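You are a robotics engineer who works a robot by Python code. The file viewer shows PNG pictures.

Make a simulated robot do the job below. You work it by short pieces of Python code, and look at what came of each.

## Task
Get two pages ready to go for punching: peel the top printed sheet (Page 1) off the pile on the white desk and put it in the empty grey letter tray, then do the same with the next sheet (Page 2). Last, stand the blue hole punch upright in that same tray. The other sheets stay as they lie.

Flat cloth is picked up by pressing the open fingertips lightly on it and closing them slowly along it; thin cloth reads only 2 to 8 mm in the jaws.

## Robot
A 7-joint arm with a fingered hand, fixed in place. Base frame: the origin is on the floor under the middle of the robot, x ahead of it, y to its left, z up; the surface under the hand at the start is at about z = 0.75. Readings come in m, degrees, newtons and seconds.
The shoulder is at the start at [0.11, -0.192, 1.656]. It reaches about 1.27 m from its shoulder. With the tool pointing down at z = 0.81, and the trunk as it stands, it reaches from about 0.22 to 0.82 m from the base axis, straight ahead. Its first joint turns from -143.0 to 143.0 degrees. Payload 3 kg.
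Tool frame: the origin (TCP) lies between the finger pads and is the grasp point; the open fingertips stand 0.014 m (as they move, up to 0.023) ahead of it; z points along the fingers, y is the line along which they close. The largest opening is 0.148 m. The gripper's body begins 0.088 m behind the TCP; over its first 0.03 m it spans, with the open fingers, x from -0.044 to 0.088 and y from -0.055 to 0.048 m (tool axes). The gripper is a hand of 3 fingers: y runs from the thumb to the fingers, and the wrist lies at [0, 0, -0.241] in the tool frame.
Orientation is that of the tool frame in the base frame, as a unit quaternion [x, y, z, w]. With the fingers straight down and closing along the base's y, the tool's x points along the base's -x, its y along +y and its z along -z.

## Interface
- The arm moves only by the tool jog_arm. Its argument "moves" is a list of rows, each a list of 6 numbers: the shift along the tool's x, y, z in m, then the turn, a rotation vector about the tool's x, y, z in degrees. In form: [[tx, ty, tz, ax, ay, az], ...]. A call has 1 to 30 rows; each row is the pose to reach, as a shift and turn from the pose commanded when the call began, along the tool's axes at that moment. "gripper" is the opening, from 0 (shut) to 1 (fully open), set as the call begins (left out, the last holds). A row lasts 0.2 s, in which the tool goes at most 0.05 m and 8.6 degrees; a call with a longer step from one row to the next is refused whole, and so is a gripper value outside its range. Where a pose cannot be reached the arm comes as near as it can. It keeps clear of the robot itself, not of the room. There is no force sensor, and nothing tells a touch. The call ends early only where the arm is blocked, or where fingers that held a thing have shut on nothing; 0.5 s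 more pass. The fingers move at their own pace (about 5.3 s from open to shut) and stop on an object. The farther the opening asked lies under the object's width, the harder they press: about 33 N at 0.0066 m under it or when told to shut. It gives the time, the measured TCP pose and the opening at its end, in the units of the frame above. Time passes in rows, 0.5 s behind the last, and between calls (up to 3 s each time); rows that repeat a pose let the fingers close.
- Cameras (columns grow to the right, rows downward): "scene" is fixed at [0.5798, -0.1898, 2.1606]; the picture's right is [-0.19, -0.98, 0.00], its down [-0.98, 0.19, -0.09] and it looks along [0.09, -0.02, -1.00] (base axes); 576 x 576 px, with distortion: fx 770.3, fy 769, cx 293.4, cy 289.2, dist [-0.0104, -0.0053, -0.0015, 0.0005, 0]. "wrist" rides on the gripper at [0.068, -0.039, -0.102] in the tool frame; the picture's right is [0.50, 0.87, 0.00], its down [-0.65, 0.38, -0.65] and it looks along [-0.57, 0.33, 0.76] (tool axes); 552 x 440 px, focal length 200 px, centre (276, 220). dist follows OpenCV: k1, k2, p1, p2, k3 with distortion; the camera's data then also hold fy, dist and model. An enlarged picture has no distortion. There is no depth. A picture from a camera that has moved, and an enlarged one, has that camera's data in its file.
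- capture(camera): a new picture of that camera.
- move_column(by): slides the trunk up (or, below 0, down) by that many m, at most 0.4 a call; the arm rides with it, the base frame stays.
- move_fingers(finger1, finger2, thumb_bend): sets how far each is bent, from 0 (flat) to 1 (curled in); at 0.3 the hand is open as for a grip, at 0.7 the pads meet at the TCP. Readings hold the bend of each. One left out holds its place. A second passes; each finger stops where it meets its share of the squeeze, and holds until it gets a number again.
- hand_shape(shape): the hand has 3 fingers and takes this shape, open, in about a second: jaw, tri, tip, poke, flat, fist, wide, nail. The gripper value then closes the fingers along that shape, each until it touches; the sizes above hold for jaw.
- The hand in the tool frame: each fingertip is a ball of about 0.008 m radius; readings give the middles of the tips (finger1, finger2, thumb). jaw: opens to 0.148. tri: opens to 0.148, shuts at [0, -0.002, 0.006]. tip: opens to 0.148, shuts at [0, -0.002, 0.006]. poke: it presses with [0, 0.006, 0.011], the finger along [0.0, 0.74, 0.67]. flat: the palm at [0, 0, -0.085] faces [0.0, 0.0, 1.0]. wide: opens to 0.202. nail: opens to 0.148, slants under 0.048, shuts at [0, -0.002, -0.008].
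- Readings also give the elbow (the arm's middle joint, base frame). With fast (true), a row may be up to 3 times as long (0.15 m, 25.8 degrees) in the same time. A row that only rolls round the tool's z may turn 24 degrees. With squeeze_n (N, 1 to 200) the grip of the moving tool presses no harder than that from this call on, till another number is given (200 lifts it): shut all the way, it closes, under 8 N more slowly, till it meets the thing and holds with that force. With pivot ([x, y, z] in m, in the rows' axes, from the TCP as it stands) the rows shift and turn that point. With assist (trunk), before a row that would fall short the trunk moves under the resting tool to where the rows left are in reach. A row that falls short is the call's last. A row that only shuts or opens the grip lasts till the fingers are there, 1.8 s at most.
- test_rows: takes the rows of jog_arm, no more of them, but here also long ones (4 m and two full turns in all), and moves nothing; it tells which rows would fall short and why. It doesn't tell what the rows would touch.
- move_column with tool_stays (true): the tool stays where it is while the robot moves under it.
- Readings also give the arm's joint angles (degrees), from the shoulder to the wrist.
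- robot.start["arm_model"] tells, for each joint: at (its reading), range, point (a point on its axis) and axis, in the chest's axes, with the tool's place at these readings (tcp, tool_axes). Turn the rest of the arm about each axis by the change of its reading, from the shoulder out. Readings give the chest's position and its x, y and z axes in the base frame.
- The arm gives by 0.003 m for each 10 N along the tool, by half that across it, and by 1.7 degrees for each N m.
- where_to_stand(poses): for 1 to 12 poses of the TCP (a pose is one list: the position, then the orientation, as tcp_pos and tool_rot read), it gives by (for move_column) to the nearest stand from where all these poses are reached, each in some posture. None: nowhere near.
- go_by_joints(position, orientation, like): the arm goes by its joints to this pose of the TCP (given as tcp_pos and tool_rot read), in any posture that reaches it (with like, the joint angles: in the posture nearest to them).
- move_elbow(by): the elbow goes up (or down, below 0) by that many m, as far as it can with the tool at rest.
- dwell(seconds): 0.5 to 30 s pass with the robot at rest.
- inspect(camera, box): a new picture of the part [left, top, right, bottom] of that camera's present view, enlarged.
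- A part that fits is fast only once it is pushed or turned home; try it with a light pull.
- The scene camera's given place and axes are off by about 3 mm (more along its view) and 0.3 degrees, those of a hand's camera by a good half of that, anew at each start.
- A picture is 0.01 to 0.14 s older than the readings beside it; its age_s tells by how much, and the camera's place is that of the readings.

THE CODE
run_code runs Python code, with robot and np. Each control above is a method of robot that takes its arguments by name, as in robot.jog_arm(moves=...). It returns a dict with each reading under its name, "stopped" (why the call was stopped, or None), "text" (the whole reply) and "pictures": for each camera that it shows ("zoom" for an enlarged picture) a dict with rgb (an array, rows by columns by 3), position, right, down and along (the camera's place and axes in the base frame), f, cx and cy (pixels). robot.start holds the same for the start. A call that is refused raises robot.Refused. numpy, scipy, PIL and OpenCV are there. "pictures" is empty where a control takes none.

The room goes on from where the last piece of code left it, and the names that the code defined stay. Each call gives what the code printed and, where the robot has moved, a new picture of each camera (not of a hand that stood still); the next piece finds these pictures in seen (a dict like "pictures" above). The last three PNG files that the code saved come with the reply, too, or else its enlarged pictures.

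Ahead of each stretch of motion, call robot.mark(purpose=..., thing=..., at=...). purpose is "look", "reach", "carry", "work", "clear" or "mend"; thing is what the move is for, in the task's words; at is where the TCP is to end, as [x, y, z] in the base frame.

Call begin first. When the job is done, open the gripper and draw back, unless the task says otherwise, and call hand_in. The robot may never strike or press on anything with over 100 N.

Request:
begin()

```text
The code runs in /workdir/runs/start0.
time_s: 0.0
tcp_pos: [0.8899, -0.167, 1.0004]
tool_rot: [0.001, 1.0, 0.001, -0.001]
grip_width: 0.1482
shape: jaw
bend: [0.3, 0.3, 0.3]
fingertips: [[0.071, 0.0411, 0.0064], [-0.0708, 0.0414, 0.0063], [-0.0007, -0.0821, 0.0062]]
joint angles: [26.8, 29.7, -19.8, -4.5, -0.7, -23.8, -77.0]
elbow: [0.6641, -0.2173, 1.4195]
trunk travel left (down, up): [-0.774, 0.116]
chest position: [0.0031, -0.0036, 1.5707]
chest axes: [[1.0, -0.0002, -0.0024], [0.0002, 1.0, 0.0015], [0.0024, -0.0015, 1.0]]
at 0 s; pictures: scene, wrist
```

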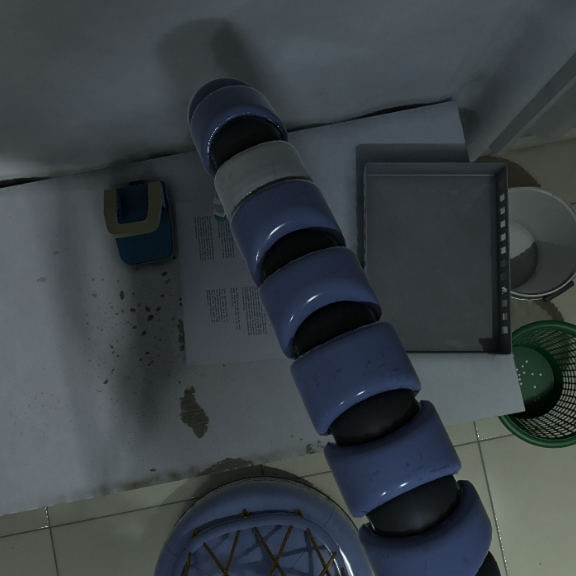

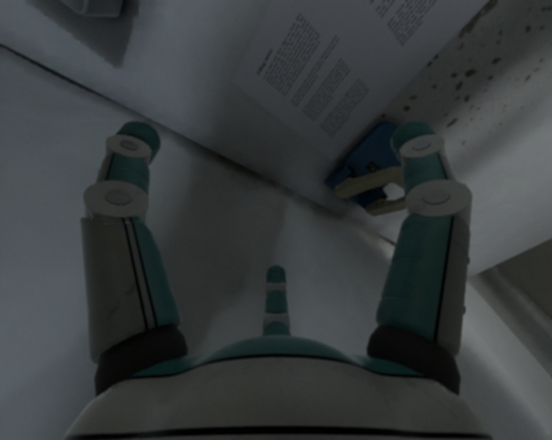

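```python
import cv2, json
from PIL import Image
s=robot.start
for k,v in s.items():
    if k not in('pictures',): print(k, v)
for c,p in s['pictures'].items():
    print(c,{k:v for k,v in p.items() if k!='rgb'})
def save(img,name,g=1.0,sc=1):
    a=np.clip(255*(np.asarray(img,float)/255*g),0,255).astype(np.uint8)
    if sc!=1: a=cv2.resize(a,None,fx=sc,fy=sc,interpolation=cv2.INTER_CUBIC)
    Image.fromarray(a).save(name)
r=robot.inspect(camera='scene',box=[80,150,340,410]); z1=r['pictures']['zoom']; save(z1['rgb'],'a.png',2)
print({k:v for k,v in z1.items() if k!='rgb'}, z1['rgb'].shape)
r=robot.inspect(camera='scene',box=[320,130,570,380]); z2=r['pictures']['zoom']; save(z2['rgb'],'b.png',2)
save(s['pictures']['wrist']['rgb'],'c.png',2,2)
```

```text
stopped None
text time_s: 0.0
tcp_pos: [0.8899, -0.167, 1.0004]
tool_rot: [0.001, 1.0, 0.001, -0.001]
grip_width: 0.1482
shape: jaw
bend: [0.3, 0.3, 0.3]
fingertips: [[0.071, 0.0411, 0.0064], [-0.0708, 0.0414, 0.0063], [-0.0007, -0.0821, 0.0062]]
joint angles: [26.8, 29.7, -19.8, -4.5, -0.7, -23.8, -77.0]
elbow: [0.6641, -0.2173, 1.4195]
trunk travel left (down, up): [-0.774, 0.116]
chest position: [0.0031, -0.0036, 1.5707]
chest axes: [[1.0, -0.0002, -0.0024], [0.0002, 1.0, 0.0015], [0.0024, -0.0015, 1.0]]
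time_s 0.0
tcp_pos [0.8899, -0.167, 1.0004]
tool_rot [0.001, 1.0, 0.001, -0.001]
grip_width 0.1482
shape jaw
bend [0.3, 0.3, 0.3]
fingertips [[0.071, 0.0411, 0.0064], [-0.0708, 0.0414, 0.0063], [-0.0007, -0.0821, 0.0062]]
joint angles [26.8, 29.7, -19.8, -4.5, -0.7, -23.8, -77.0]
elbow [0.6641, -0.2173, 1.4195]
trunk travel left (down, up) [-0.774, 0.116]
chest position [0.0031, -0.0036, 1.5707]
chest axes [[1.0, -0.0002, -0.0024], [0.0002, 1.0, 0.0015], [0.0024, -0.0015, 1.0]]
arm_model {'at': [26.84, 29.68, -19.77, -4.48, -0.68, -23.77, -77.03], 'range': [[-141.0, 141.0], [-24.0, 37.0], [-36.0, 36.0], [-17.0, 37.0], [-164.0, 164.0], [-39.0, 39.0], [-172.0, 172.0]], 'point': [[0.1061, -0.1896, 0.0856], [0.2028, -0.2386, -0.1087], [0.3527, -0.2843, -0.1109], [0.6593, -0.2148, -0.1513], [0.7328, -0.198, -0.1766], [0.8843, -0.1636, -0.3244], [0.8845, -0.1638, -0.3844]], 'axis': [[0.0024, -0.0015, -1.0], [-1.3544, -2.6769, 0.0007], [-0.0249, 0.0121, -1.9998], [0.8797, -3.9019, -0.0346], [0.9244, 0.2112, -0.3176], [0.6709, -2.924, 0.008], [0.0035, -0.0019, -1.0]], 'slides': [False, False, False, False, False, False, False], 'tcp': [0.8852, -0.1641, -0.565], 'tool_axes': [[-1.0, 0.0009, -0.0035], [0.0009, 1.0, -0.0019], [0.0035, -0.0019, -1.0]]}
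scene {'position': array([ 0.5798, -0.1898,  2.1606]), 'right': array([-0.1941, -0.981 ,  0.    ]), 'down': array([-0.9767,  0.1932, -0.0933]), 'along': array([ 0.0916, -0.0181, -0.9956]), 'f': 770.3, 'cx': 293.4, 'cy': 289.2, 'fy': 769.0, 'dist': array([-0.0104, -0.0053, -0.0015,  0.0005,  0.    ]), 'model': 'radial', 'age_s': 0.102}
wrist {'position': array([ 0.8215, -0.2064,  1.1039]), 'right': array([-0.4994,  0.8664,  0.0009]), 'down': array([0.656 , 0.3775, 0.6536]), 'along': array([ 0.5659,  0.327 , -0.7568]), 'f': 200.5, 'cx': 276.0, 'cy': 220.0, 'age_s': 0.115}
{'position': array([ 0.5798, -0.1898,  2.1606]), 'right': array([-0.1941, -0.981 ,  0.    ]), 'down': array([-0.9767,  0.1932, -0.0933]), 'along': array([ 0.0916, -0.0181, -0.9956]), 'f': 1701.4, 'cx': 472.5, 'cy': 307.9, 'age_s': 0.102} (576, 576, 3)
at 0 s; pictures: a.png, b.png, c.png
```

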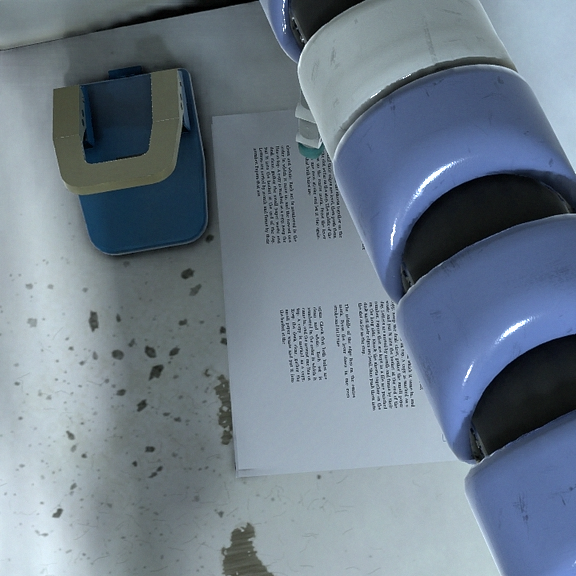

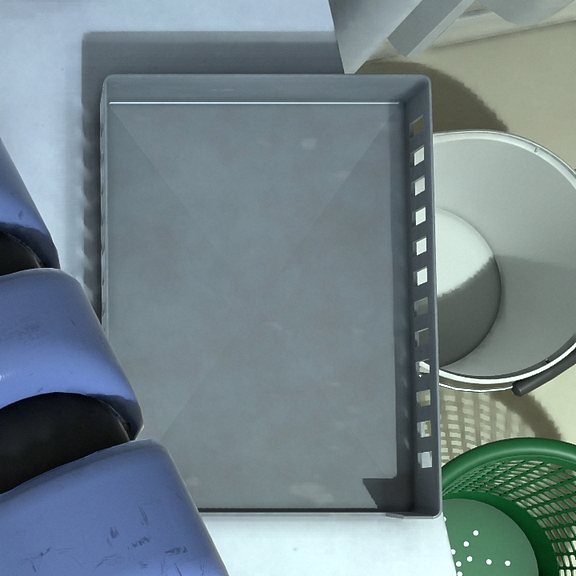

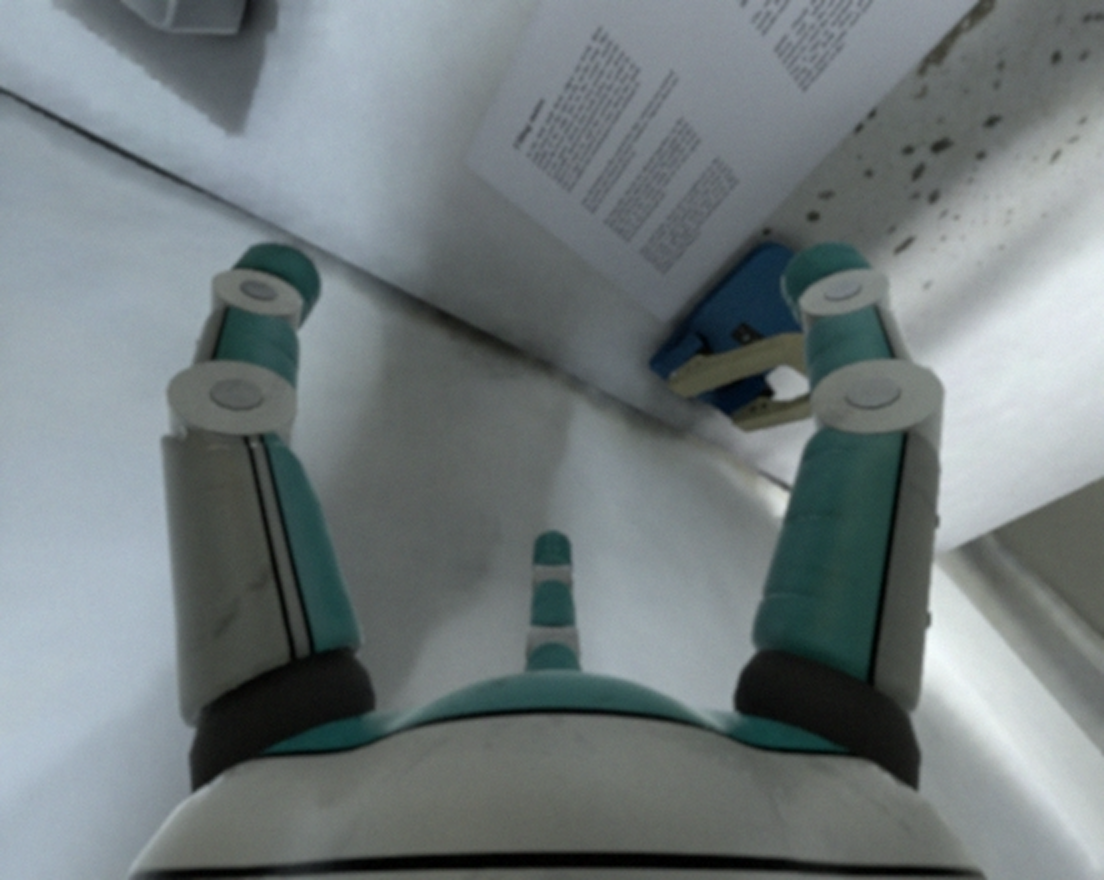

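```python
from scipy.spatial.transform import Rotation as R
def ray(p,u,v):
    x=(u-p['cx'])/p['f']; y=(v-p['cy'])/p.get('fy',p['f'])
    if p.get('dist') is not None:
        K=np.array([[p['f'],0,p['cx']],[0,p.get('fy',p['f']),p['cy']],[0,0,1]])
        x,y=cv2.undistortPoints(np.array([[[u,v]]],float),K,np.array(p['dist']))[0,0]
    d=np.array(p['along'])+x*np.array(p['right'])+y*np.array(p['down'])
    return np.array(p['position']),d/np.linalg.norm(d)
def onz(p,u,v,z=0.75):
    o,d=ray(p,u,v); return o+d*(z-o[2])/d[2]
def proj(p,X):
    d=np.array(X)-p['position']; z=d@p['along']
    x,y=d@p['right']/z,d@p['down']/z
    if p.get('dist') is not None:
        k1,k2,p1,p2,k3=p['dist']; r2=x*x+y*y; k=1+k1*r2+k2*r2*r2
        x,y=x*k+2*p1*x*y+p2*(r2+2*x*x), y*k+p1*(r2+2*y*y)+2*p2*x*y
    return np.array([p['cx']+p['f']*x,p['cy']+p.get('fy',p['f'])*y])
def tri(*obs):
    A=np.zeros((3,3));b=np.zeros(3);rs=[]
    for p,u,v in obs:
        o,d=ray(p,u,v);M=np.eye(3)-np.outer(d,d);A+=M;b+=M@o;rs.append((o,M))
    X=np.linalg.solve(A,b)
    return X,[float(np.linalg.norm(M@(X-o))) for o,M in rs]
np.set_printoptions(precision=4,suppress=True)
def zoom(cam,box,name=None,g=2,sc=1):
    z=robot.inspect(camera=cam,box=list(box))['pictures']['zoom']
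    if name: save(z['rgb'],name,g,sc)
    return z
za=zoom('scene',[165,320,225,380],'a.png',2.3,1.5)
zb=zoom('scene',[95,170,195,270],'b.png',3,1.5)
zc=zoom('wrist',[215,30,415,230],'c.png',2.5,2)
print(zc['rgb'].shape)
for n,u,v in [('pileFL',213,116),('pileNL',237,470),('pileNL2',238,477),('near edge',450,461)]:
    print(n,onz(z1,u,v))
w0=s['pictures']['wrist']; s0=s['pictures']['scene']
for n,u,v in [('FR',467/2,163/2),('FL',666/2,324/2)]: print(n,onz(w0,u,v))
print(tri((z1,213,116),(w0,333,162)))
for u,v in [(0,187),(456,101),(524,410),(0,514)]: print('desk',onz(s0,u,v))
```

```text
(440, 552, 3)
pileFL [ 0.9111 -0.0327  0.75  ]
pileNL [0.6155 0.0013 0.75  ]
pileNL2 [0.6097 0.0015 0.75  ]
near edge [ 0.5886 -0.1726  0.75  ]
FR [ 0.8855 -0.2408  0.75  ]
FL [ 0.9091 -0.0327  0.75  ]
(array([ 0.9101, -0.0327,  0.7501]), [0.00096026472723841, 0.0009602647272382912])
desk [1.0037 0.2846 0.75  ]
desk [ 0.9997 -0.5848  0.75  ]
desk [ 0.4117 -0.5831  0.75  ]
desk [0.4128 0.381  0.75  ]
at 0 s; pictures: a.png, b.png, c.png
```

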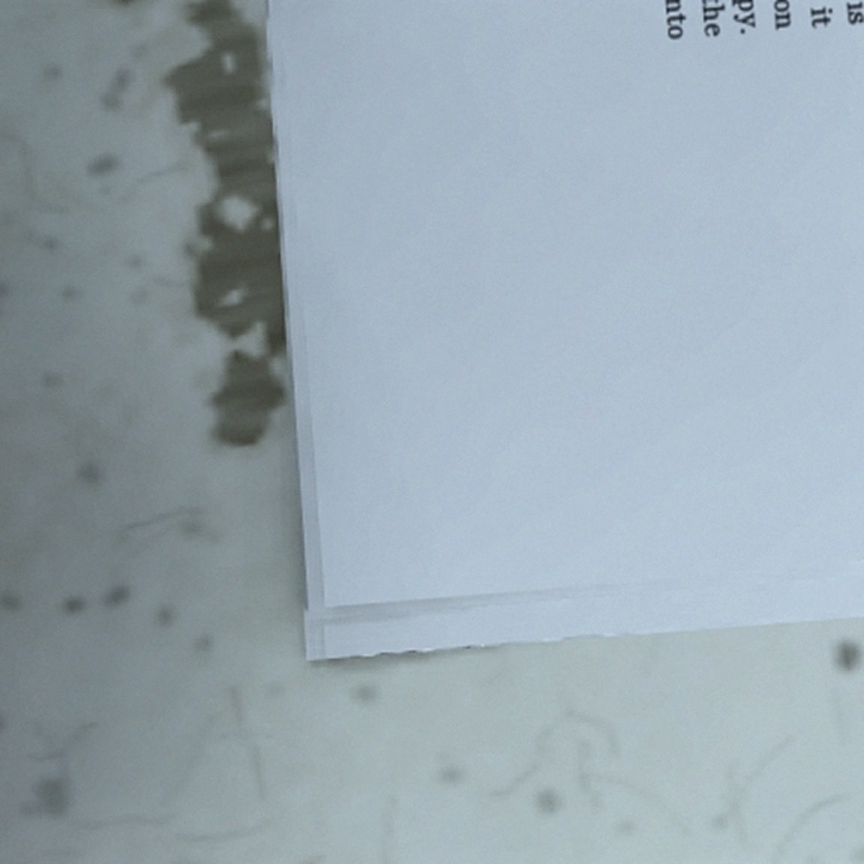

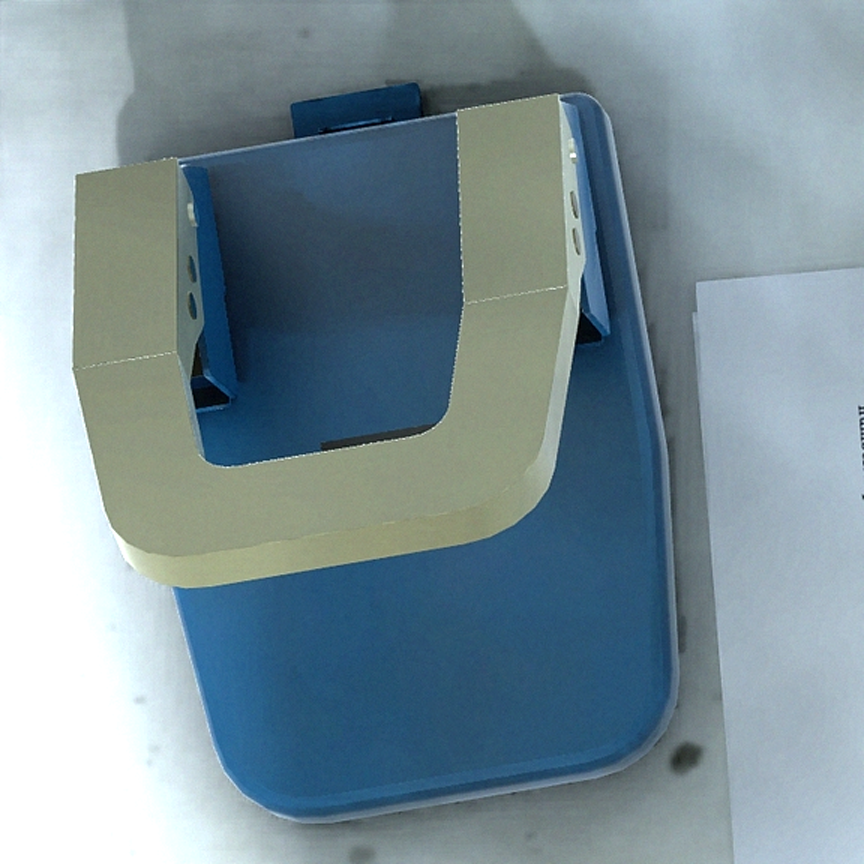

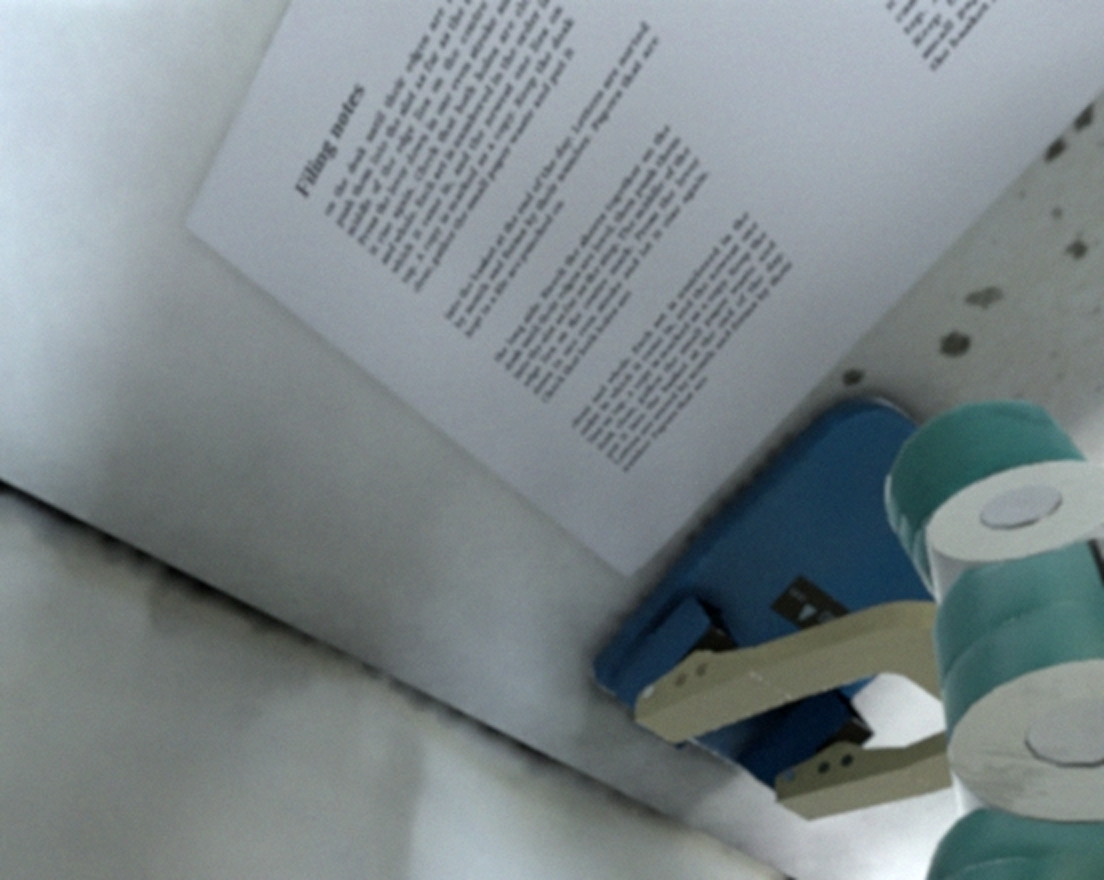

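```python
za=zoom('scene',[345,140,405,200],'a.png',2,1.5)
zb2=zoom('scene',[455,300,525,370],'b.png',2,1.5)
zc2=zoom('wrist',[40,0,160,96],'c.png',2,2)
for n,u,v in [('fl',110,103),('fr',403,102),('nr',400,508)]: print(n,onz(z2,u,v,0.753))
for z in (0.78,0.80,0.82,0.85):
  print(z,[onz(z2,u,v,z)[:2] for u,v in [(104,76),(430,76),(441,517),(200,514),(102,315)]])
```

```text
fl [ 0.8925 -0.3927  0.753 ]
fr [ 0.8472 -0.6257  0.753 ]
nr [ 0.5275 -0.5519  0.753 ]
0.78 [array([ 0.9088, -0.3885]), array([ 0.8585, -0.643 ]), array([ 0.5155, -0.5747]), array([ 0.5542, -0.3914]), array([ 0.7216, -0.3482])]
0.8 [array([ 0.9041, -0.3857]), array([ 0.8544, -0.6365]), array([ 0.5165, -0.5691]), array([ 0.5545, -0.3885]), array([ 0.7195, -0.3459])]
0.82 [array([ 0.8993, -0.3828]), array([ 0.8504, -0.6299]), array([ 0.5174, -0.5635]), array([ 0.5549, -0.3856]), array([ 0.7174, -0.3436])]
0.85 [array([ 0.8921, -0.3785]), array([ 0.8443, -0.62  ]), array([ 0.5188, -0.5552]), array([ 0.5555, -0.3812]), array([ 0.7144, -0.3402])]
at 0 s; pictures: a.png, b.png, c.png
```

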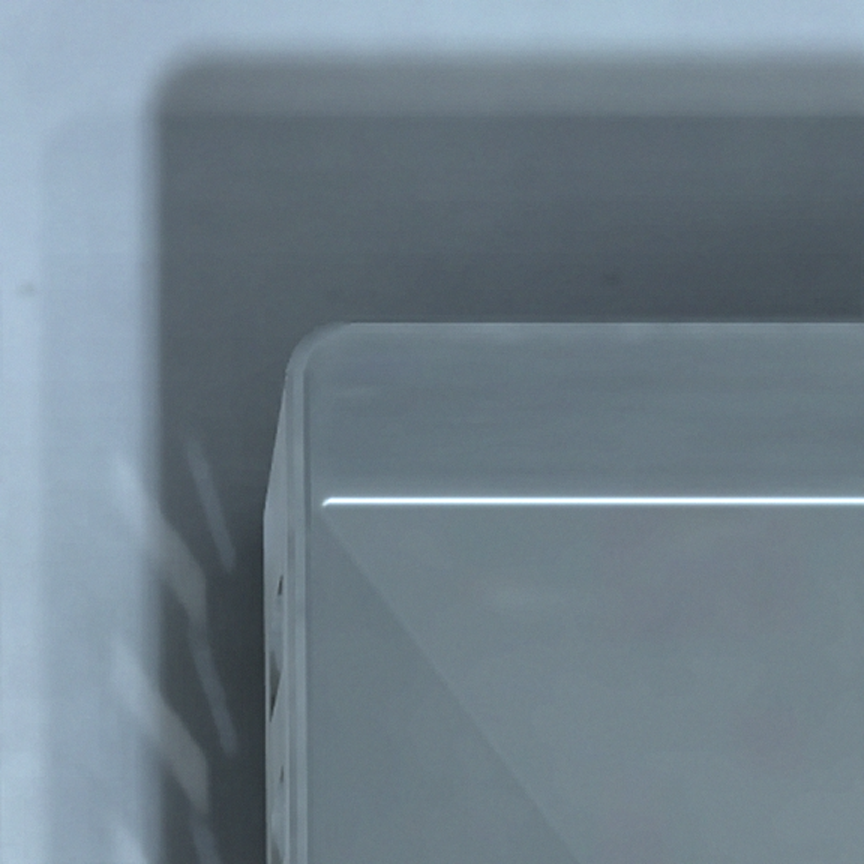

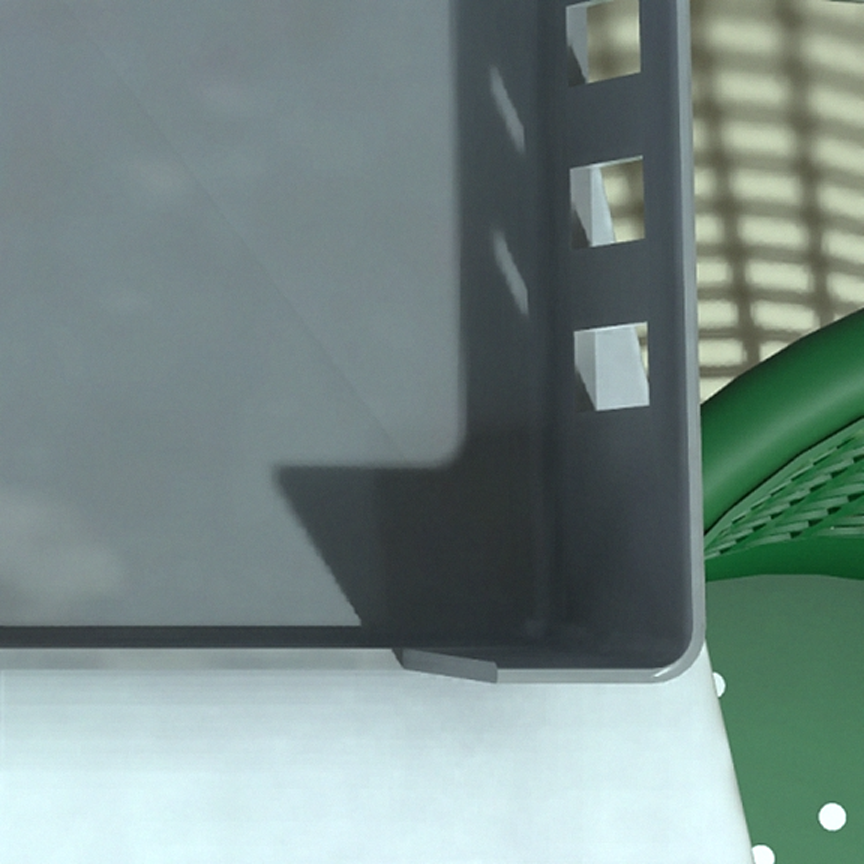

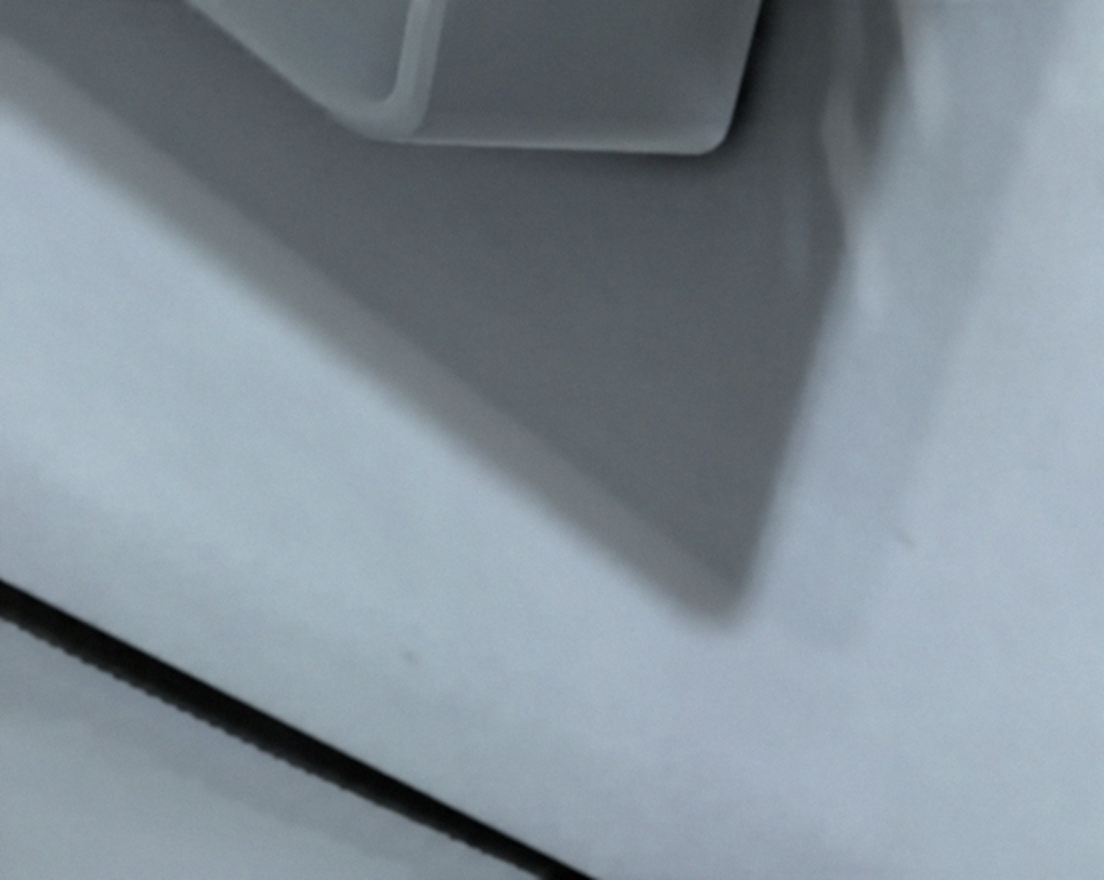

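```python
print('rim',tri((za,305/1.5,338/1.5),(zc2,392/2,128/2)))
print('bottom',onz(zc2,715/2,152/2),onz(za,265/1.5,515/1.5))
print('speck',tri((za,29/1.5,290/1.5),(zc2,905/2,538/2)))
print('speck2',tri((zb,686/1.5,758/1.5),(zc,852/2,377/2)))
print('corner',tri((zb,697/1.5,281/1.5),(zc,630/2,578/2)))
# punch
print('lever rear R outer',tri((zb,559/1.5,95/1.5),(zc,637/2,716/2)))
print('lever rear R inner',tri((zb,457/1.5,112/1.5),(zc,673/2,742/2)))
print('lever rear L inner',tri((zb,177/1.5,158/1.5),(zc,776/2,799/2)))
print('lever rear L outer',tri((zb,76/1.5,175/1.5),(zc,808/2,819/2)))
print('lever kink R outer',tri((zb,567/1.5,287/1.5),(zc,752/2,672/2)))
print('lever kink R inner',tri((zb,465/1.5,303/1.5),(zc,792/2,699/2)))
print('pin R',tri((zb,573/1.5,150/1.5),(zc,648/2,692/2)))
print('pin L',tri((zb,192/1.5,213/1.5),(zc,788/2,775/2)))
for u,v in [(600,97),(665,440),(677,700),(620,775),(300,823),(225,775),(175,590),(180,160)]:
    print(onz(zb,u/1.5,v/1.5,0.76))
for z in (0.83,0.85,0.87):
  print(z,[onz(zb,u/1.5,v/1.5,z)[:2] for u,v in [(540,465),(480,510),(165,556),(105,510),(225,466),(425,434)]])
```

```text
rim (array([ 0.8969, -0.3844,  0.8204]), [0.0012071874558435807, 0.001207187455843636])
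bottom [ 0.8948 -0.3907  0.75  ] [ 0.8929 -0.3848  0.75  ]
speck (array([ 0.9248, -0.3598,  0.759 ]), [0.0009668932748741802, 0.0009668932748739812])
speck2 (array([ 0.8089, -0.0112,  0.7449]), [0.001497737557772833, 0.0014977375577730036])
corner (array([ 0.9108, -0.0316,  0.7453]), [0.0012397305309523833, 0.001239730530952448])
lever rear R outer (array([ 0.9425, -0.0161,  0.7989]), [0.0013822812350913042, 0.0013822812350910729])
lever rear R inner (array([0.9437, 0.0051, 0.7995]), [0.0005271002376101424, 0.0005271002376104808])
lever rear L inner (array([0.9442, 0.0638, 0.8012]), [0.0012766543023573732, 0.0012766543023577136])
lever rear L outer (array([0.9451, 0.0851, 0.801 ]), [0.0009986007403504095, 0.0009986007403504007])
lever kink R outer (array([ 0.8941, -0.0155,  0.8345]), [0.0009184342162255893, 0.0009184342162253089])
lever kink R inner (array([0.8951, 0.0055, 0.8338]), [0.0008618682257055509, 0.000861868225705484])
pin R (array([ 0.9326, -0.0164,  0.7934]), [0.0005855066165971784, 0.0005855066165969662])
pin L (array([0.9341, 0.0638, 0.7951]), [0.0009391839856737398, 0.0009391839856741055])
[ 0.9521 -0.02    0.76  ]
[ 0.876  -0.0203  0.76  ]
[ 0.8204 -0.0128  0.76  ]
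[0.8069 0.002  0.76  ]
[0.81   0.0705 0.76  ]
[0.8232 0.0844 0.76  ]
[0.8645 0.0879 0.76  ]
[0.9561 0.0708 0.76  ]
0.83 [array([ 0.8611, -0.003 ]), array([0.8544, 0.0106]), array([0.8575, 0.0749]), array([0.8691, 0.0852]), array([0.8733, 0.0597]), array([0.8719, 0.0188])]
0.85 [array([ 0.8569, -0.0058]), array([0.8503, 0.0076]), array([0.8533, 0.0709]), array([0.8648, 0.081 ]), array([0.8689, 0.056 ]), array([0.8675, 0.0156])]
0.87 [array([ 0.8527, -0.0086]), array([0.8461, 0.0046]), array([0.8491, 0.0669]), array([0.8604, 0.0769]), array([0.8645, 0.0522]), array([0.8631, 0.0125])]
at 0 s; pictures: none, as the robot has not moved
```

```python
def stretch(img,name,lo,hi,sc=1.5,blur=0):
    a=np.asarray(img,float).mean(2)
    if blur: a=cv2.GaussianBlur(a,(0,0),blur)
    a=np.clip((a-lo)/(hi-lo),0,1)*255
    Image.fromarray(cv2.resize(a.astype(np.uint8),None,fx=sc,fy=sc,interpolation=cv2.INTER_CUBIC)).save(name)
zz=zoom('scene',[160,190,340,370])
g=zz['rgb'].mean(2); print(np.percentile(g[300:540,100:300],[5,50,95]))
stretch(zz['rgb'],'a.png',55,100,1.5,1)
zw=zoom('wrist',[220,0,500,223])
stretch(zw['rgb'],'b.png',45,80,2,1)
def Rdown(yaw):  # yaw about base z from the start orientation
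    return R.from_euler('z',yaw,degrees=True)*R.from_quat([0,1,0,0])
def pose(p,yaw): return list(map(float,p))+list(map(float,Rdown(yaw).as_quat()))
for y0 in (-6.6,83.4,-96.6):
    ps=[pose([0.75,-0.12,0.76],y0),pose([0.75,-0.12,0.97],y0),pose([0.708,-0.473,0.97],y0-4.7),pose([0.708,-0.473,0.765],y0-4.7),pose([0.89,0.034,0.77],0),pose([0.89,0.034,0.93],0)]
    r=robot.where_to_stand(poses=ps); print(y0,r['text'])
    r=robot.where_to_stand(poses=ps[:4]); print(y0,r['text'])
```

```text
[49.6667 82.3333 89.3333]
-6.6 by: None
-6.6 by: 0.0
83.4 by: None
83.4 by: 0.0
-96.6 by: None
-96.6 by: 0.0
at 0 s; pictures: scene, wrist, a.png, b.png
```

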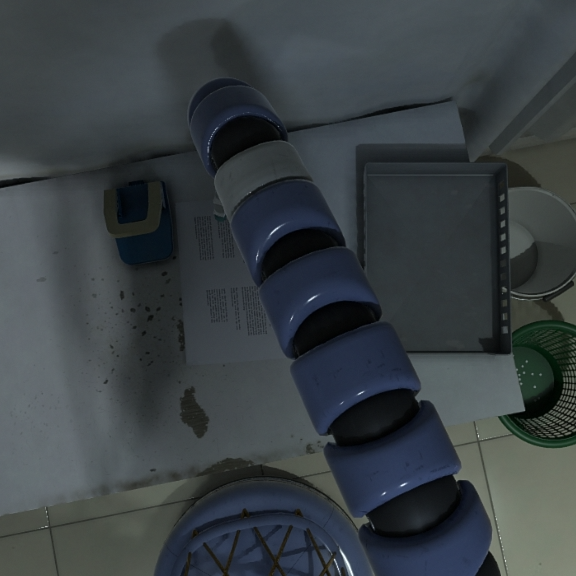

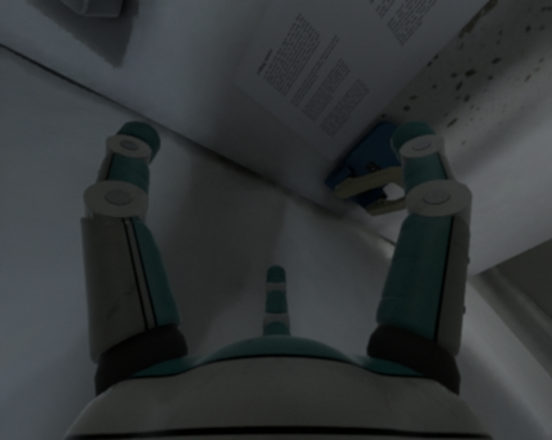

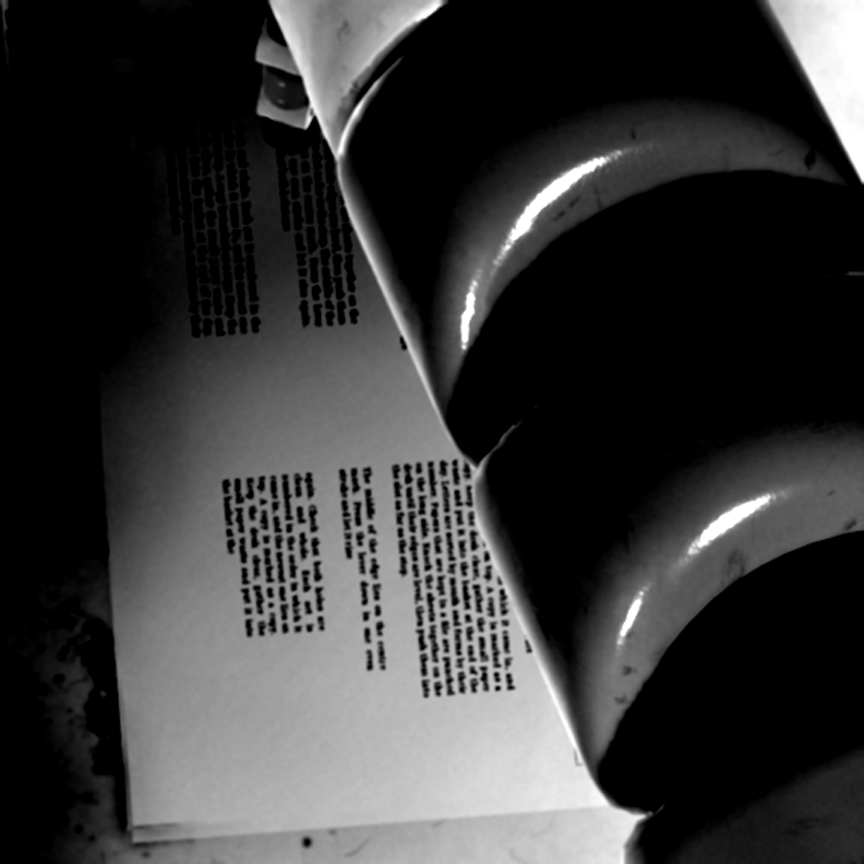

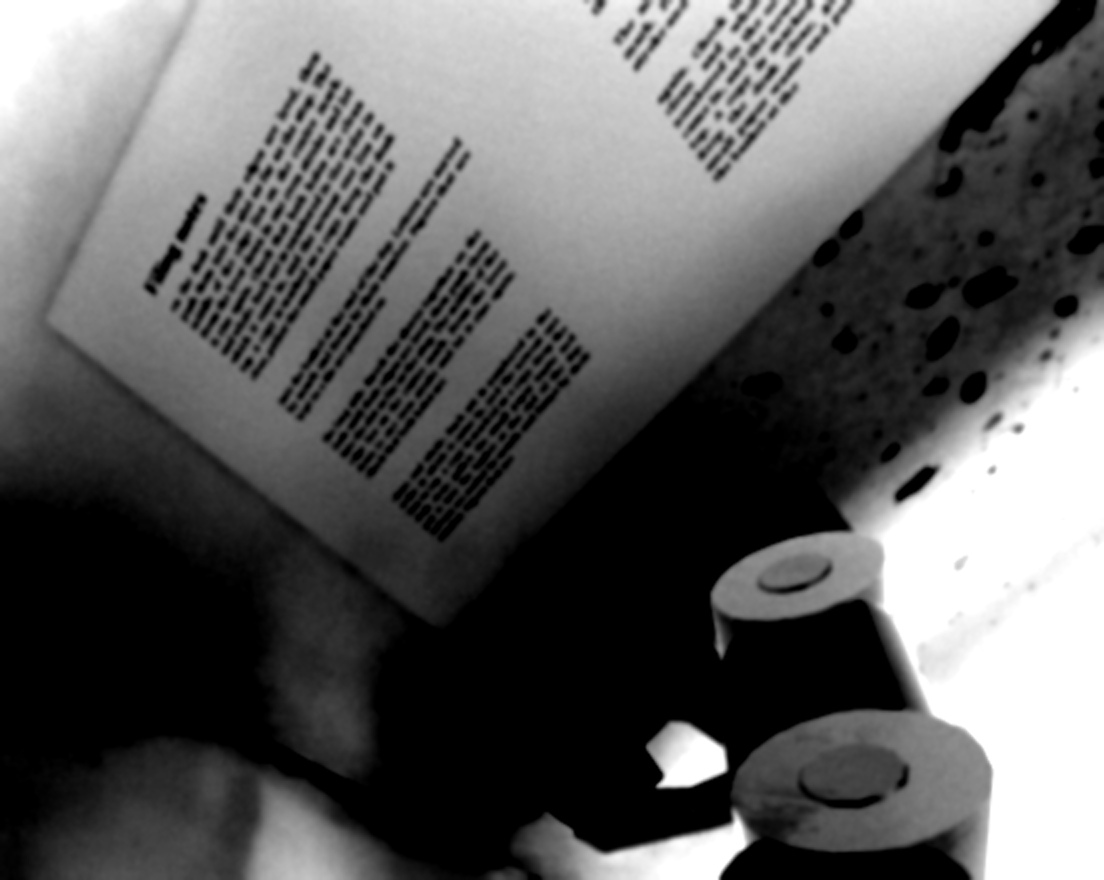

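```python
for p in ([0.89,0.034,0.77],[0.89,0.034,0.80],[0.89,0.034,0.83],[0.87,0.034,0.83],[0.89,0.034,0.93],[0.86,0.034,0.78]):
    r=robot.where_to_stand(poses=[pose(p,0)]); print(p,r['text'])
class St: pass
S=St(); S.p=np.array(s['tcp_pos']); S.R=R.from_quat(s['tool_rot']); S.last=s
def rows_for(poses,p0=None,R0=None):
    p0=S.p if p0 is None else p0; R0=S.R if R0 is None else R0
    return [list(map(float,R0.inv().apply(np.array(p)-p0)))+list(map(float,(R0.inv()*Q).as_rotvec(degrees=True))) for p,Q in poses]
for y0 in (83.4,-96.6,-36.6):
    ps=[([0.75,-0.12,0.80],Rdown(y0)),([0.75,-0.12,0.76],Rdown(y0)),([0.75,-0.12,0.97],Rdown(y0)),([0.708,-0.473,0.97],Rdown(y0-4.7)),([0.708,-0.473,0.765],Rdown(y0-4.7))]
    print(y0,robot.test_rows(moves=rows_for(ps))['text'])
```

```text
[0.89, 0.034, 0.77] by: -0.5
[0.89, 0.034, 0.8] by: -0.5
[0.89, 0.034, 0.83] by: -0.5
[0.87, 0.034, 0.83] by: -0.4
[0.89, 0.034, 0.93] by: -0.4
[0.86, 0.034, 0.78] by: -0.4
83.4 would fall short: row 4, 5 (row 4: joint 6, 7 at its end (1 is at the shoulder); short by 0.056 m and 1.0 degrees; another posture of the arm reaches the last pose; with assist the robot looks for a place from which the rows are in reach)
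fingertips at the last pose, as now bent (base frame): [[0.654, -0.534, 0.761], [0.681, -0.395, 0.761], [0.788, -0.489, 0.762]]
-96.6 every row is in reach
fingertips at the last pose, as now bent (base frame): [[0.762, -0.411, 0.761], [0.734, -0.55, 0.762], [0.627, -0.457, 0.761]]
-36.6 every row is in reach
fingertips at the last pose, as now bent (base frame): [[0.681, -0.395, 0.761], [0.788, -0.489, 0.762], [0.654, -0.534, 0.761]]
at 0 s; pictures: scene, wrist
```

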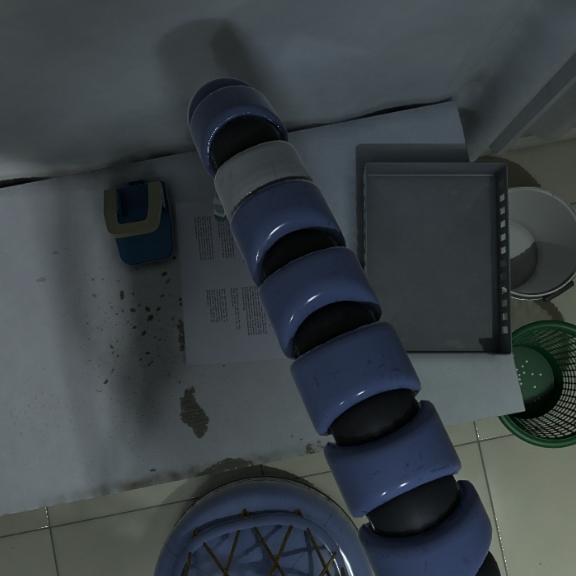

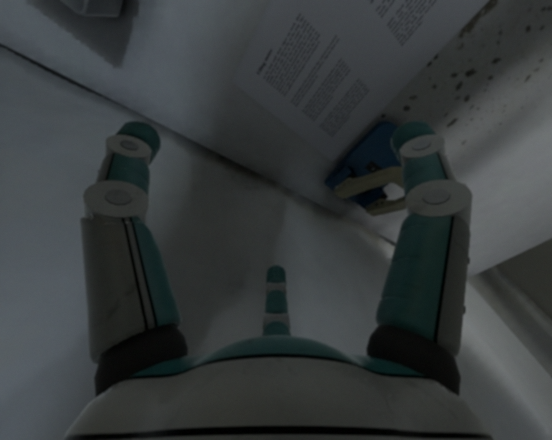

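```python
from scipy.spatial.transform import Slerp
from scipy.interpolate import CubicSpline, PchipInterpolator
LOG=[]
def tipsw(r):
    return R.from_quat(r['tool_rot']).apply(np.array(r['fingertips']))+np.array(r['tcp_pos'])
def show(r):
    e=(R.from_quat(r['tool_rot'])*S.R.inv()).as_rotvec(degrees=True)
    print('t',r['time_s'],'stop',r['stopped'],'tcp',r['tcp_pos'],'err mm',np.round((np.array(r['tcp_pos'])-S.p)*1000,1),'rot err',np.round(e,2),'w',r['grip_width'],'bend',r['bend'])
    print('   tips',r['fingertips'],'z',tipsw(r)[:,2],'J',r['joint angles'],'chest z',r['chest position'][2])
def jog(poses,quiet=False,**kw):
    rows=rows_for(poses)
    r=robot.jog_arm(moves=rows,**kw)
    S.p=np.array(poses[-1][0],float); S.R=poses[-1][1]; S.last=r; LOG.append((S.p.copy(),S.R,r))
    if not quiet: show(r)
    if r['stopped'] or 'short' in r['text']: print(r['text'])
    return r
def path(way,step=0.035,ang=7.0,blend=0.04,minrows=2):
    # smooth path through way points (p,R), corners rounded, eased at both ends
    P=[S.p]+[np.array(p,float) for p,_ in way]; Q=[S.R]+[q for _,q in way]
    c=[0]
    for i in range(1,len(P)):
        c.append(c[-1]+max(np.linalg.norm(P[i]-P[i-1])/step,(Q[i-1].inv()*Q[i]).magnitude()*57.3/ang,1e-3))
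    c=np.array(c); P=np.array(P); sl=Slerp(c,R.concatenate(Q))
    lin=lambda t: np.array([np.interp(t,c,P[:,k]) for k in range(3)])
    def at(t):
        for i in range(1,len(c)-1):
            b=min(blend/step,(c[i]-c[i-1])/2,(c[i+1]-c[i])/2)
            if abs(t-c[i])<b:
                u=(t-c[i]+b)/(2*b); return (1-u)**2*lin(c[i]-b)+2*u*(1-u)*P[i]+u*u*lin(c[i]+b)
        return lin(t)
    n=max(minrows,int(np.ceil(c[-1]+2)))
    v=np.array([min(1,(i+1)/3,(n-i)/3) for i in range(n)]); t=np.cumsum(v)/v.sum()*c[-1]; t[-1]=c[-1]
    return [(at(x),sl(min(x,c[-1]))) for x in t]
PILE=np.array([0.7505,-0.120]); YP=-96.6
robot.mark(purpose='reach',thing='top printed sheet (Page 1)',at=[0.7505,-0.120,0.769])
ps=path([([*PILE,0.80],Rdown(YP))],ang=8); print(len(ps))
r=jog(ps,gripper=0.8)
```

```text
15
t 4.6 stop None tcp [0.7494, -0.1199, 0.8008] err mm [-1.1  0.1  0.8] rot err [ 0.01  0.16 -0.05] w 0.1171 bend [0.38, 0.38, 0.39]
   tips [[0.0585, 0.0341, 0.0062], [-0.0579, 0.0338, 0.006], [0.0002, -0.0671, 0.006]] z [0.7945 0.7947 0.795 ] J [21.5, 28.0, -19.5, -12.6, -6.8, -11.7, 29.5] chest z 1.5707
at 5 s; pictures: scene, wrist
```

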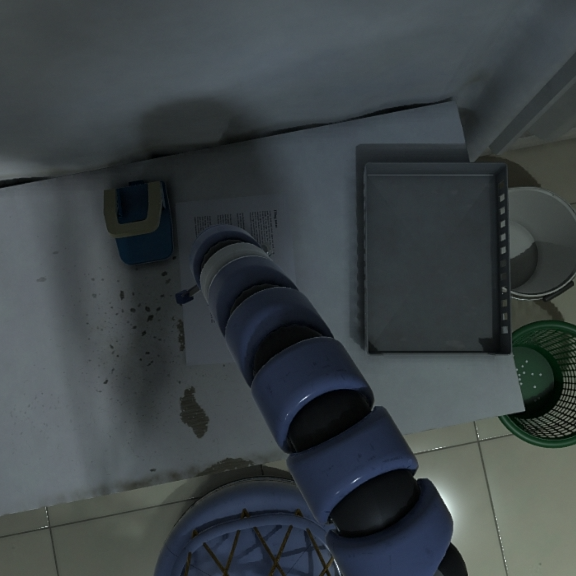

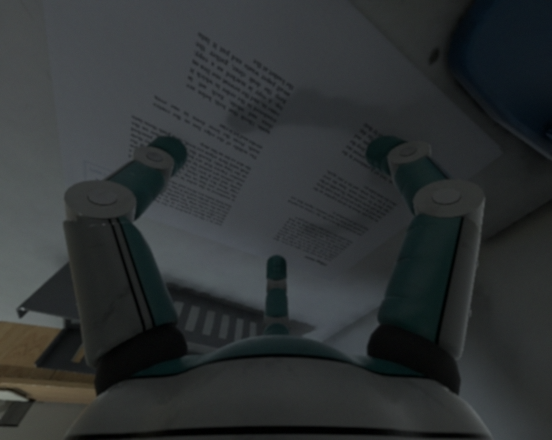

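```python
w1=seen['wrist']; s1=seen['scene']
zs1=zoom('scene',[165,180,305,320],'a.png',2.3,1.5)
zw1=zoom('wrist',[40,0,440,319],'b.png',2.5,2)
def projN(p,X):
    d=X-p['position']; z=d@p['along']; x=d@p['right']/z; y=d@p['down']/z
    if p.get('dist') is not None:
        k1,k2,p1,p2,k3=p['dist']; r2=x*x+y*y; k=1+k1*r2+k2*r2*r2
        x,y=x*k+2*p1*x*y+p2*(r2+2*x*x), y*k+p1*(r2+2*y*y)+2*p2*x*y
    return p['cx']+p['f']*x,p['cy']+p.get('fy',p['f'])*y
def ortho(p,x0,x1,y0,y1,z,res=0.0005):
    xs=np.arange(x1,x0,-res); ys=np.arange(y1,y0,-res)
    X,Y=np.meshgrid(xs,ys,indexing='ij')
    u,v=projN(p,np.stack([X,Y,np.full_like(X,z)],-1))
    return cv2.remap(np.ascontiguousarray(p['rgb']),u.astype(np.float32),v.astype(np.float32),cv2.INTER_LINEAR)
ims=[ortho(p,0.56,0.94,-0.27,0.03,0.751,0.0006) for p in (zs1,zw,w1)]
save(np.hstack(ims),'c.png',2.5)
```

```text
at 5 s; pictures: a.png, b.png, c.png
```

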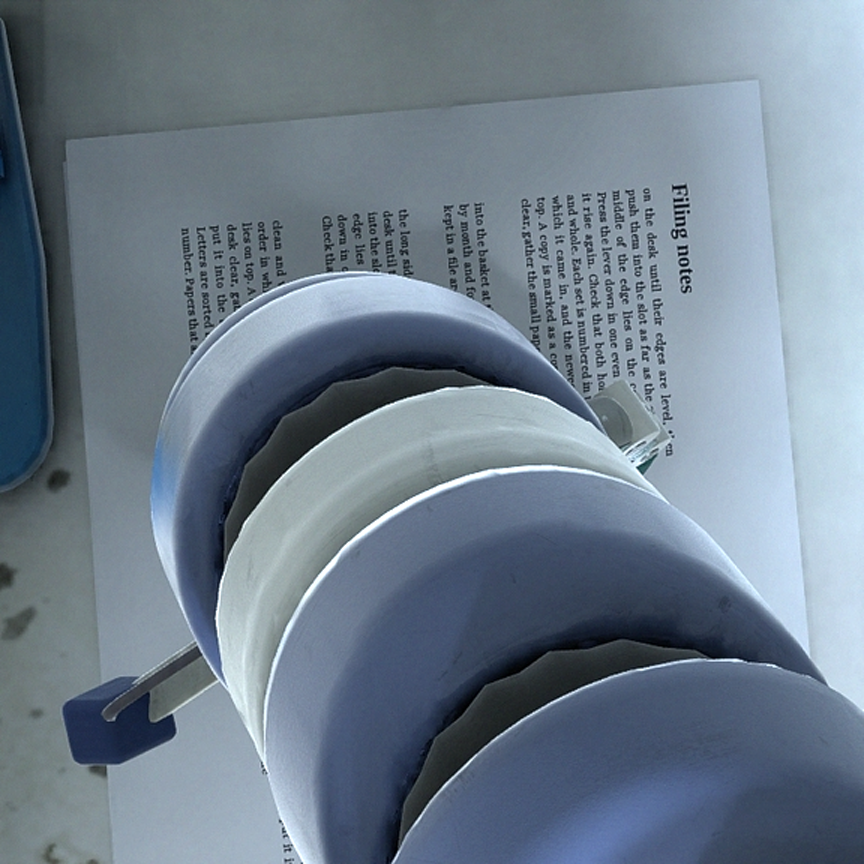

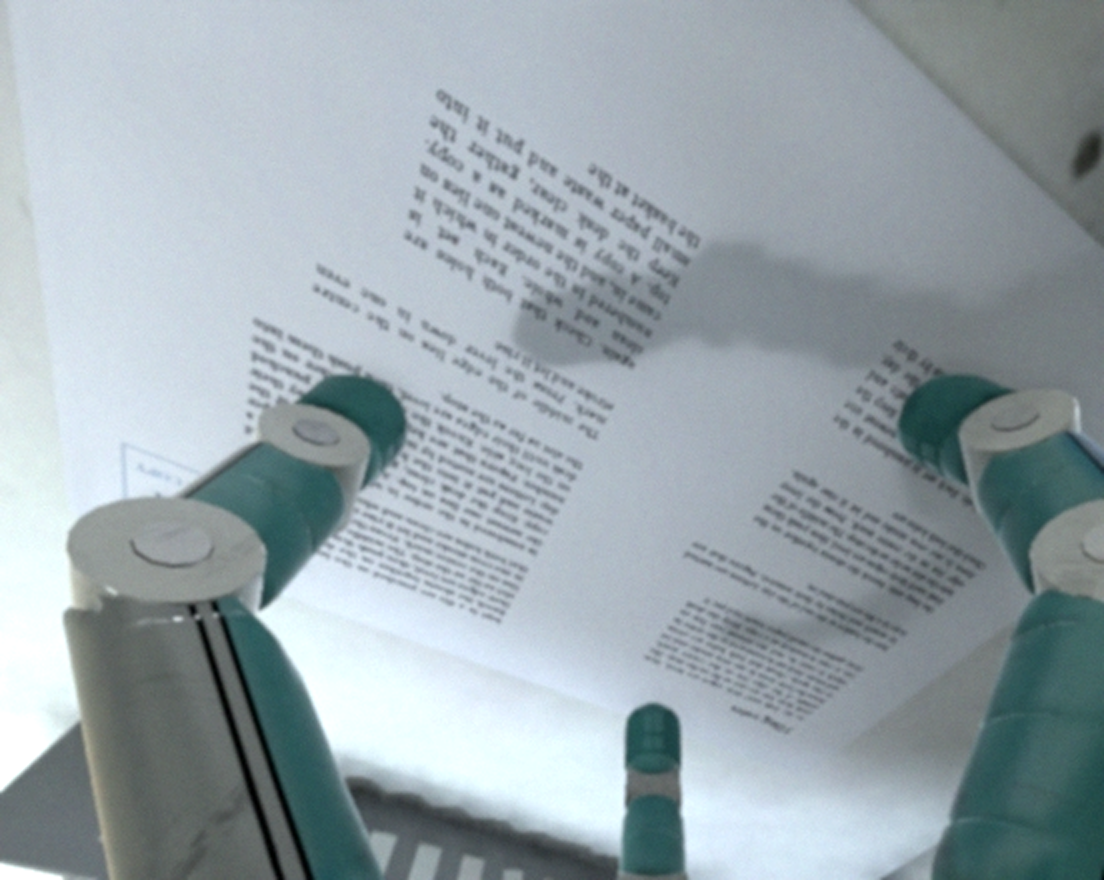

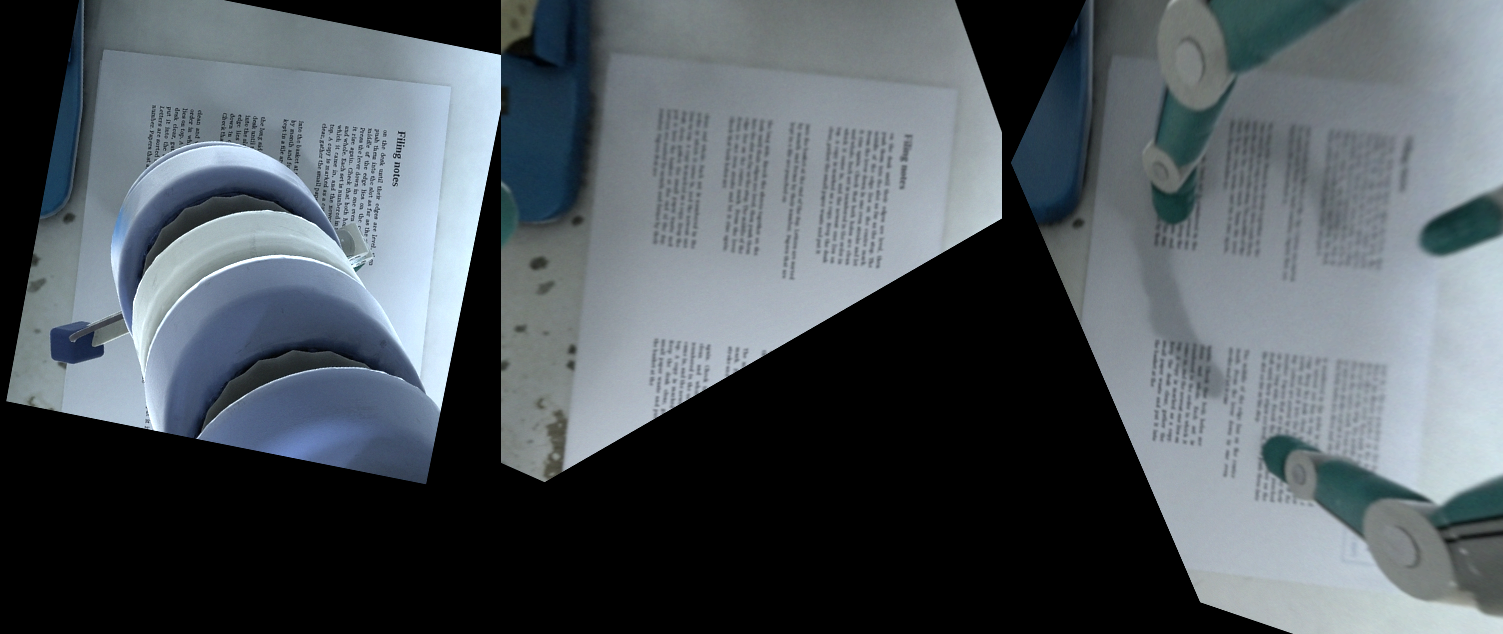

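```python
from scipy.optimize import least_squares
def hp(im):
    g=im.astype(np.float32).mean(2); return (cv2.GaussianBlur(g,(0,0),1.5)+1)/(cv2.GaussianBlur(g,(0,0),10)+1)-1
def match(pa,pb,box=(0.56,0.94,-0.27,0.03),z=0.751,res=0.0005,hw=30,sr=16,thr=0.7):
    A=hp(ortho(pa,*box,z,res));B=hp(ortho(pb,*box,z,res));out=[]
    for i in range(hw+sr,A.shape[0]-hw-sr,20):
        for j in range(hw+sr,A.shape[1]-hw-sr,20):
            T=A[i-hw:i+hw,j-hw:j+hw]
            if T.std()<0.03 or T.std()>0.2: continue
            m=cv2.matchTemplate(B[i-hw-sr:i+hw+sr,j-hw-sr:j+hw+sr],T,cv2.TM_CCOEFF_NORMED)
            _,mx,_,(a,b)=cv2.minMaxLoc(m)
            if mx>thr and 0<a<2*sr and 0<b<2*sr:
                out.append((box[1]-i*res,box[3]-j*res,box[1]-(i+b-sr)*res,box[3]-(j+a-sr)*res,mx))
    return np.array(out).reshape(-1,5)
def pnp(pw,M,z=0.751):
    Xa=np.c_[M[:,:2],np.full(len(M),z)];Xb=np.c_[M[:,2:4],np.full(len(M),z)]
    uv=np.array(projN(pw,Xb))
    def f(q):
        Q=R.from_rotvec(q[3:]);p=dict(pw);p['position']=pw['position']+q[:3]
        for k in('right','down','along'):p[k]=Q.apply(pw[k])
        return (np.array(projN(p,Xa))-uv).ravel()
    o=least_squares(f,np.zeros(6),loss='soft_l1'); return o.x[:3]*1000,np.degrees(o.x[3:]),np.median(np.abs(o.fun)),len(M)
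for pw in (zw1,zw):
    M=np.vstack([match(zs1,pw),match(zz,pw)]); print(pnp(pw,M))
print([onz(zs1,u/1.5,v/1.5,0.751) for u,v in [(67,140),(759,80)]])
```

```text
(array([2.7138, 4.5297, 1.0159]), array([-0.0748,  0.1458, -0.0379]), np.float64(0.19638669162348776), 141)
(array([4.4497, 3.3149, 1.2915]), array([0.0242, 0.4   , 0.052 ]), np.float64(0.16541197358756676), 216)
[array([ 0.9105, -0.0324,  0.751 ]), array([ 0.888 , -0.2407,  0.751 ])]
at 5 s; pictures: none, as the robot has not moved
```

```python
Q=Rdown(YP)
r=jog([([*PILE,z],Q) for z in (0.790,0.779,0.771,0.767,0.765,0.764)])
```

```text
t 6.3 stop None tcp [0.7504, -0.1201, 0.7658] err mm [-0.1 -0.1  1.8] rot err [ 0.01  0.16 -0.05] w 0.1171 bend [0.38, 0.38, 0.39]
   tips [[0.0585, 0.0341, 0.0062], [-0.0579, 0.0338, 0.006], [0.0002, -0.0671, 0.006]] z [0.7595 0.7597 0.76  ] J [19.1, 25.7, -16.5, -10.5, -11.7, -12.5, 29.2] chest z 1.5707
at 6 s; pictures: scene, wrist
```

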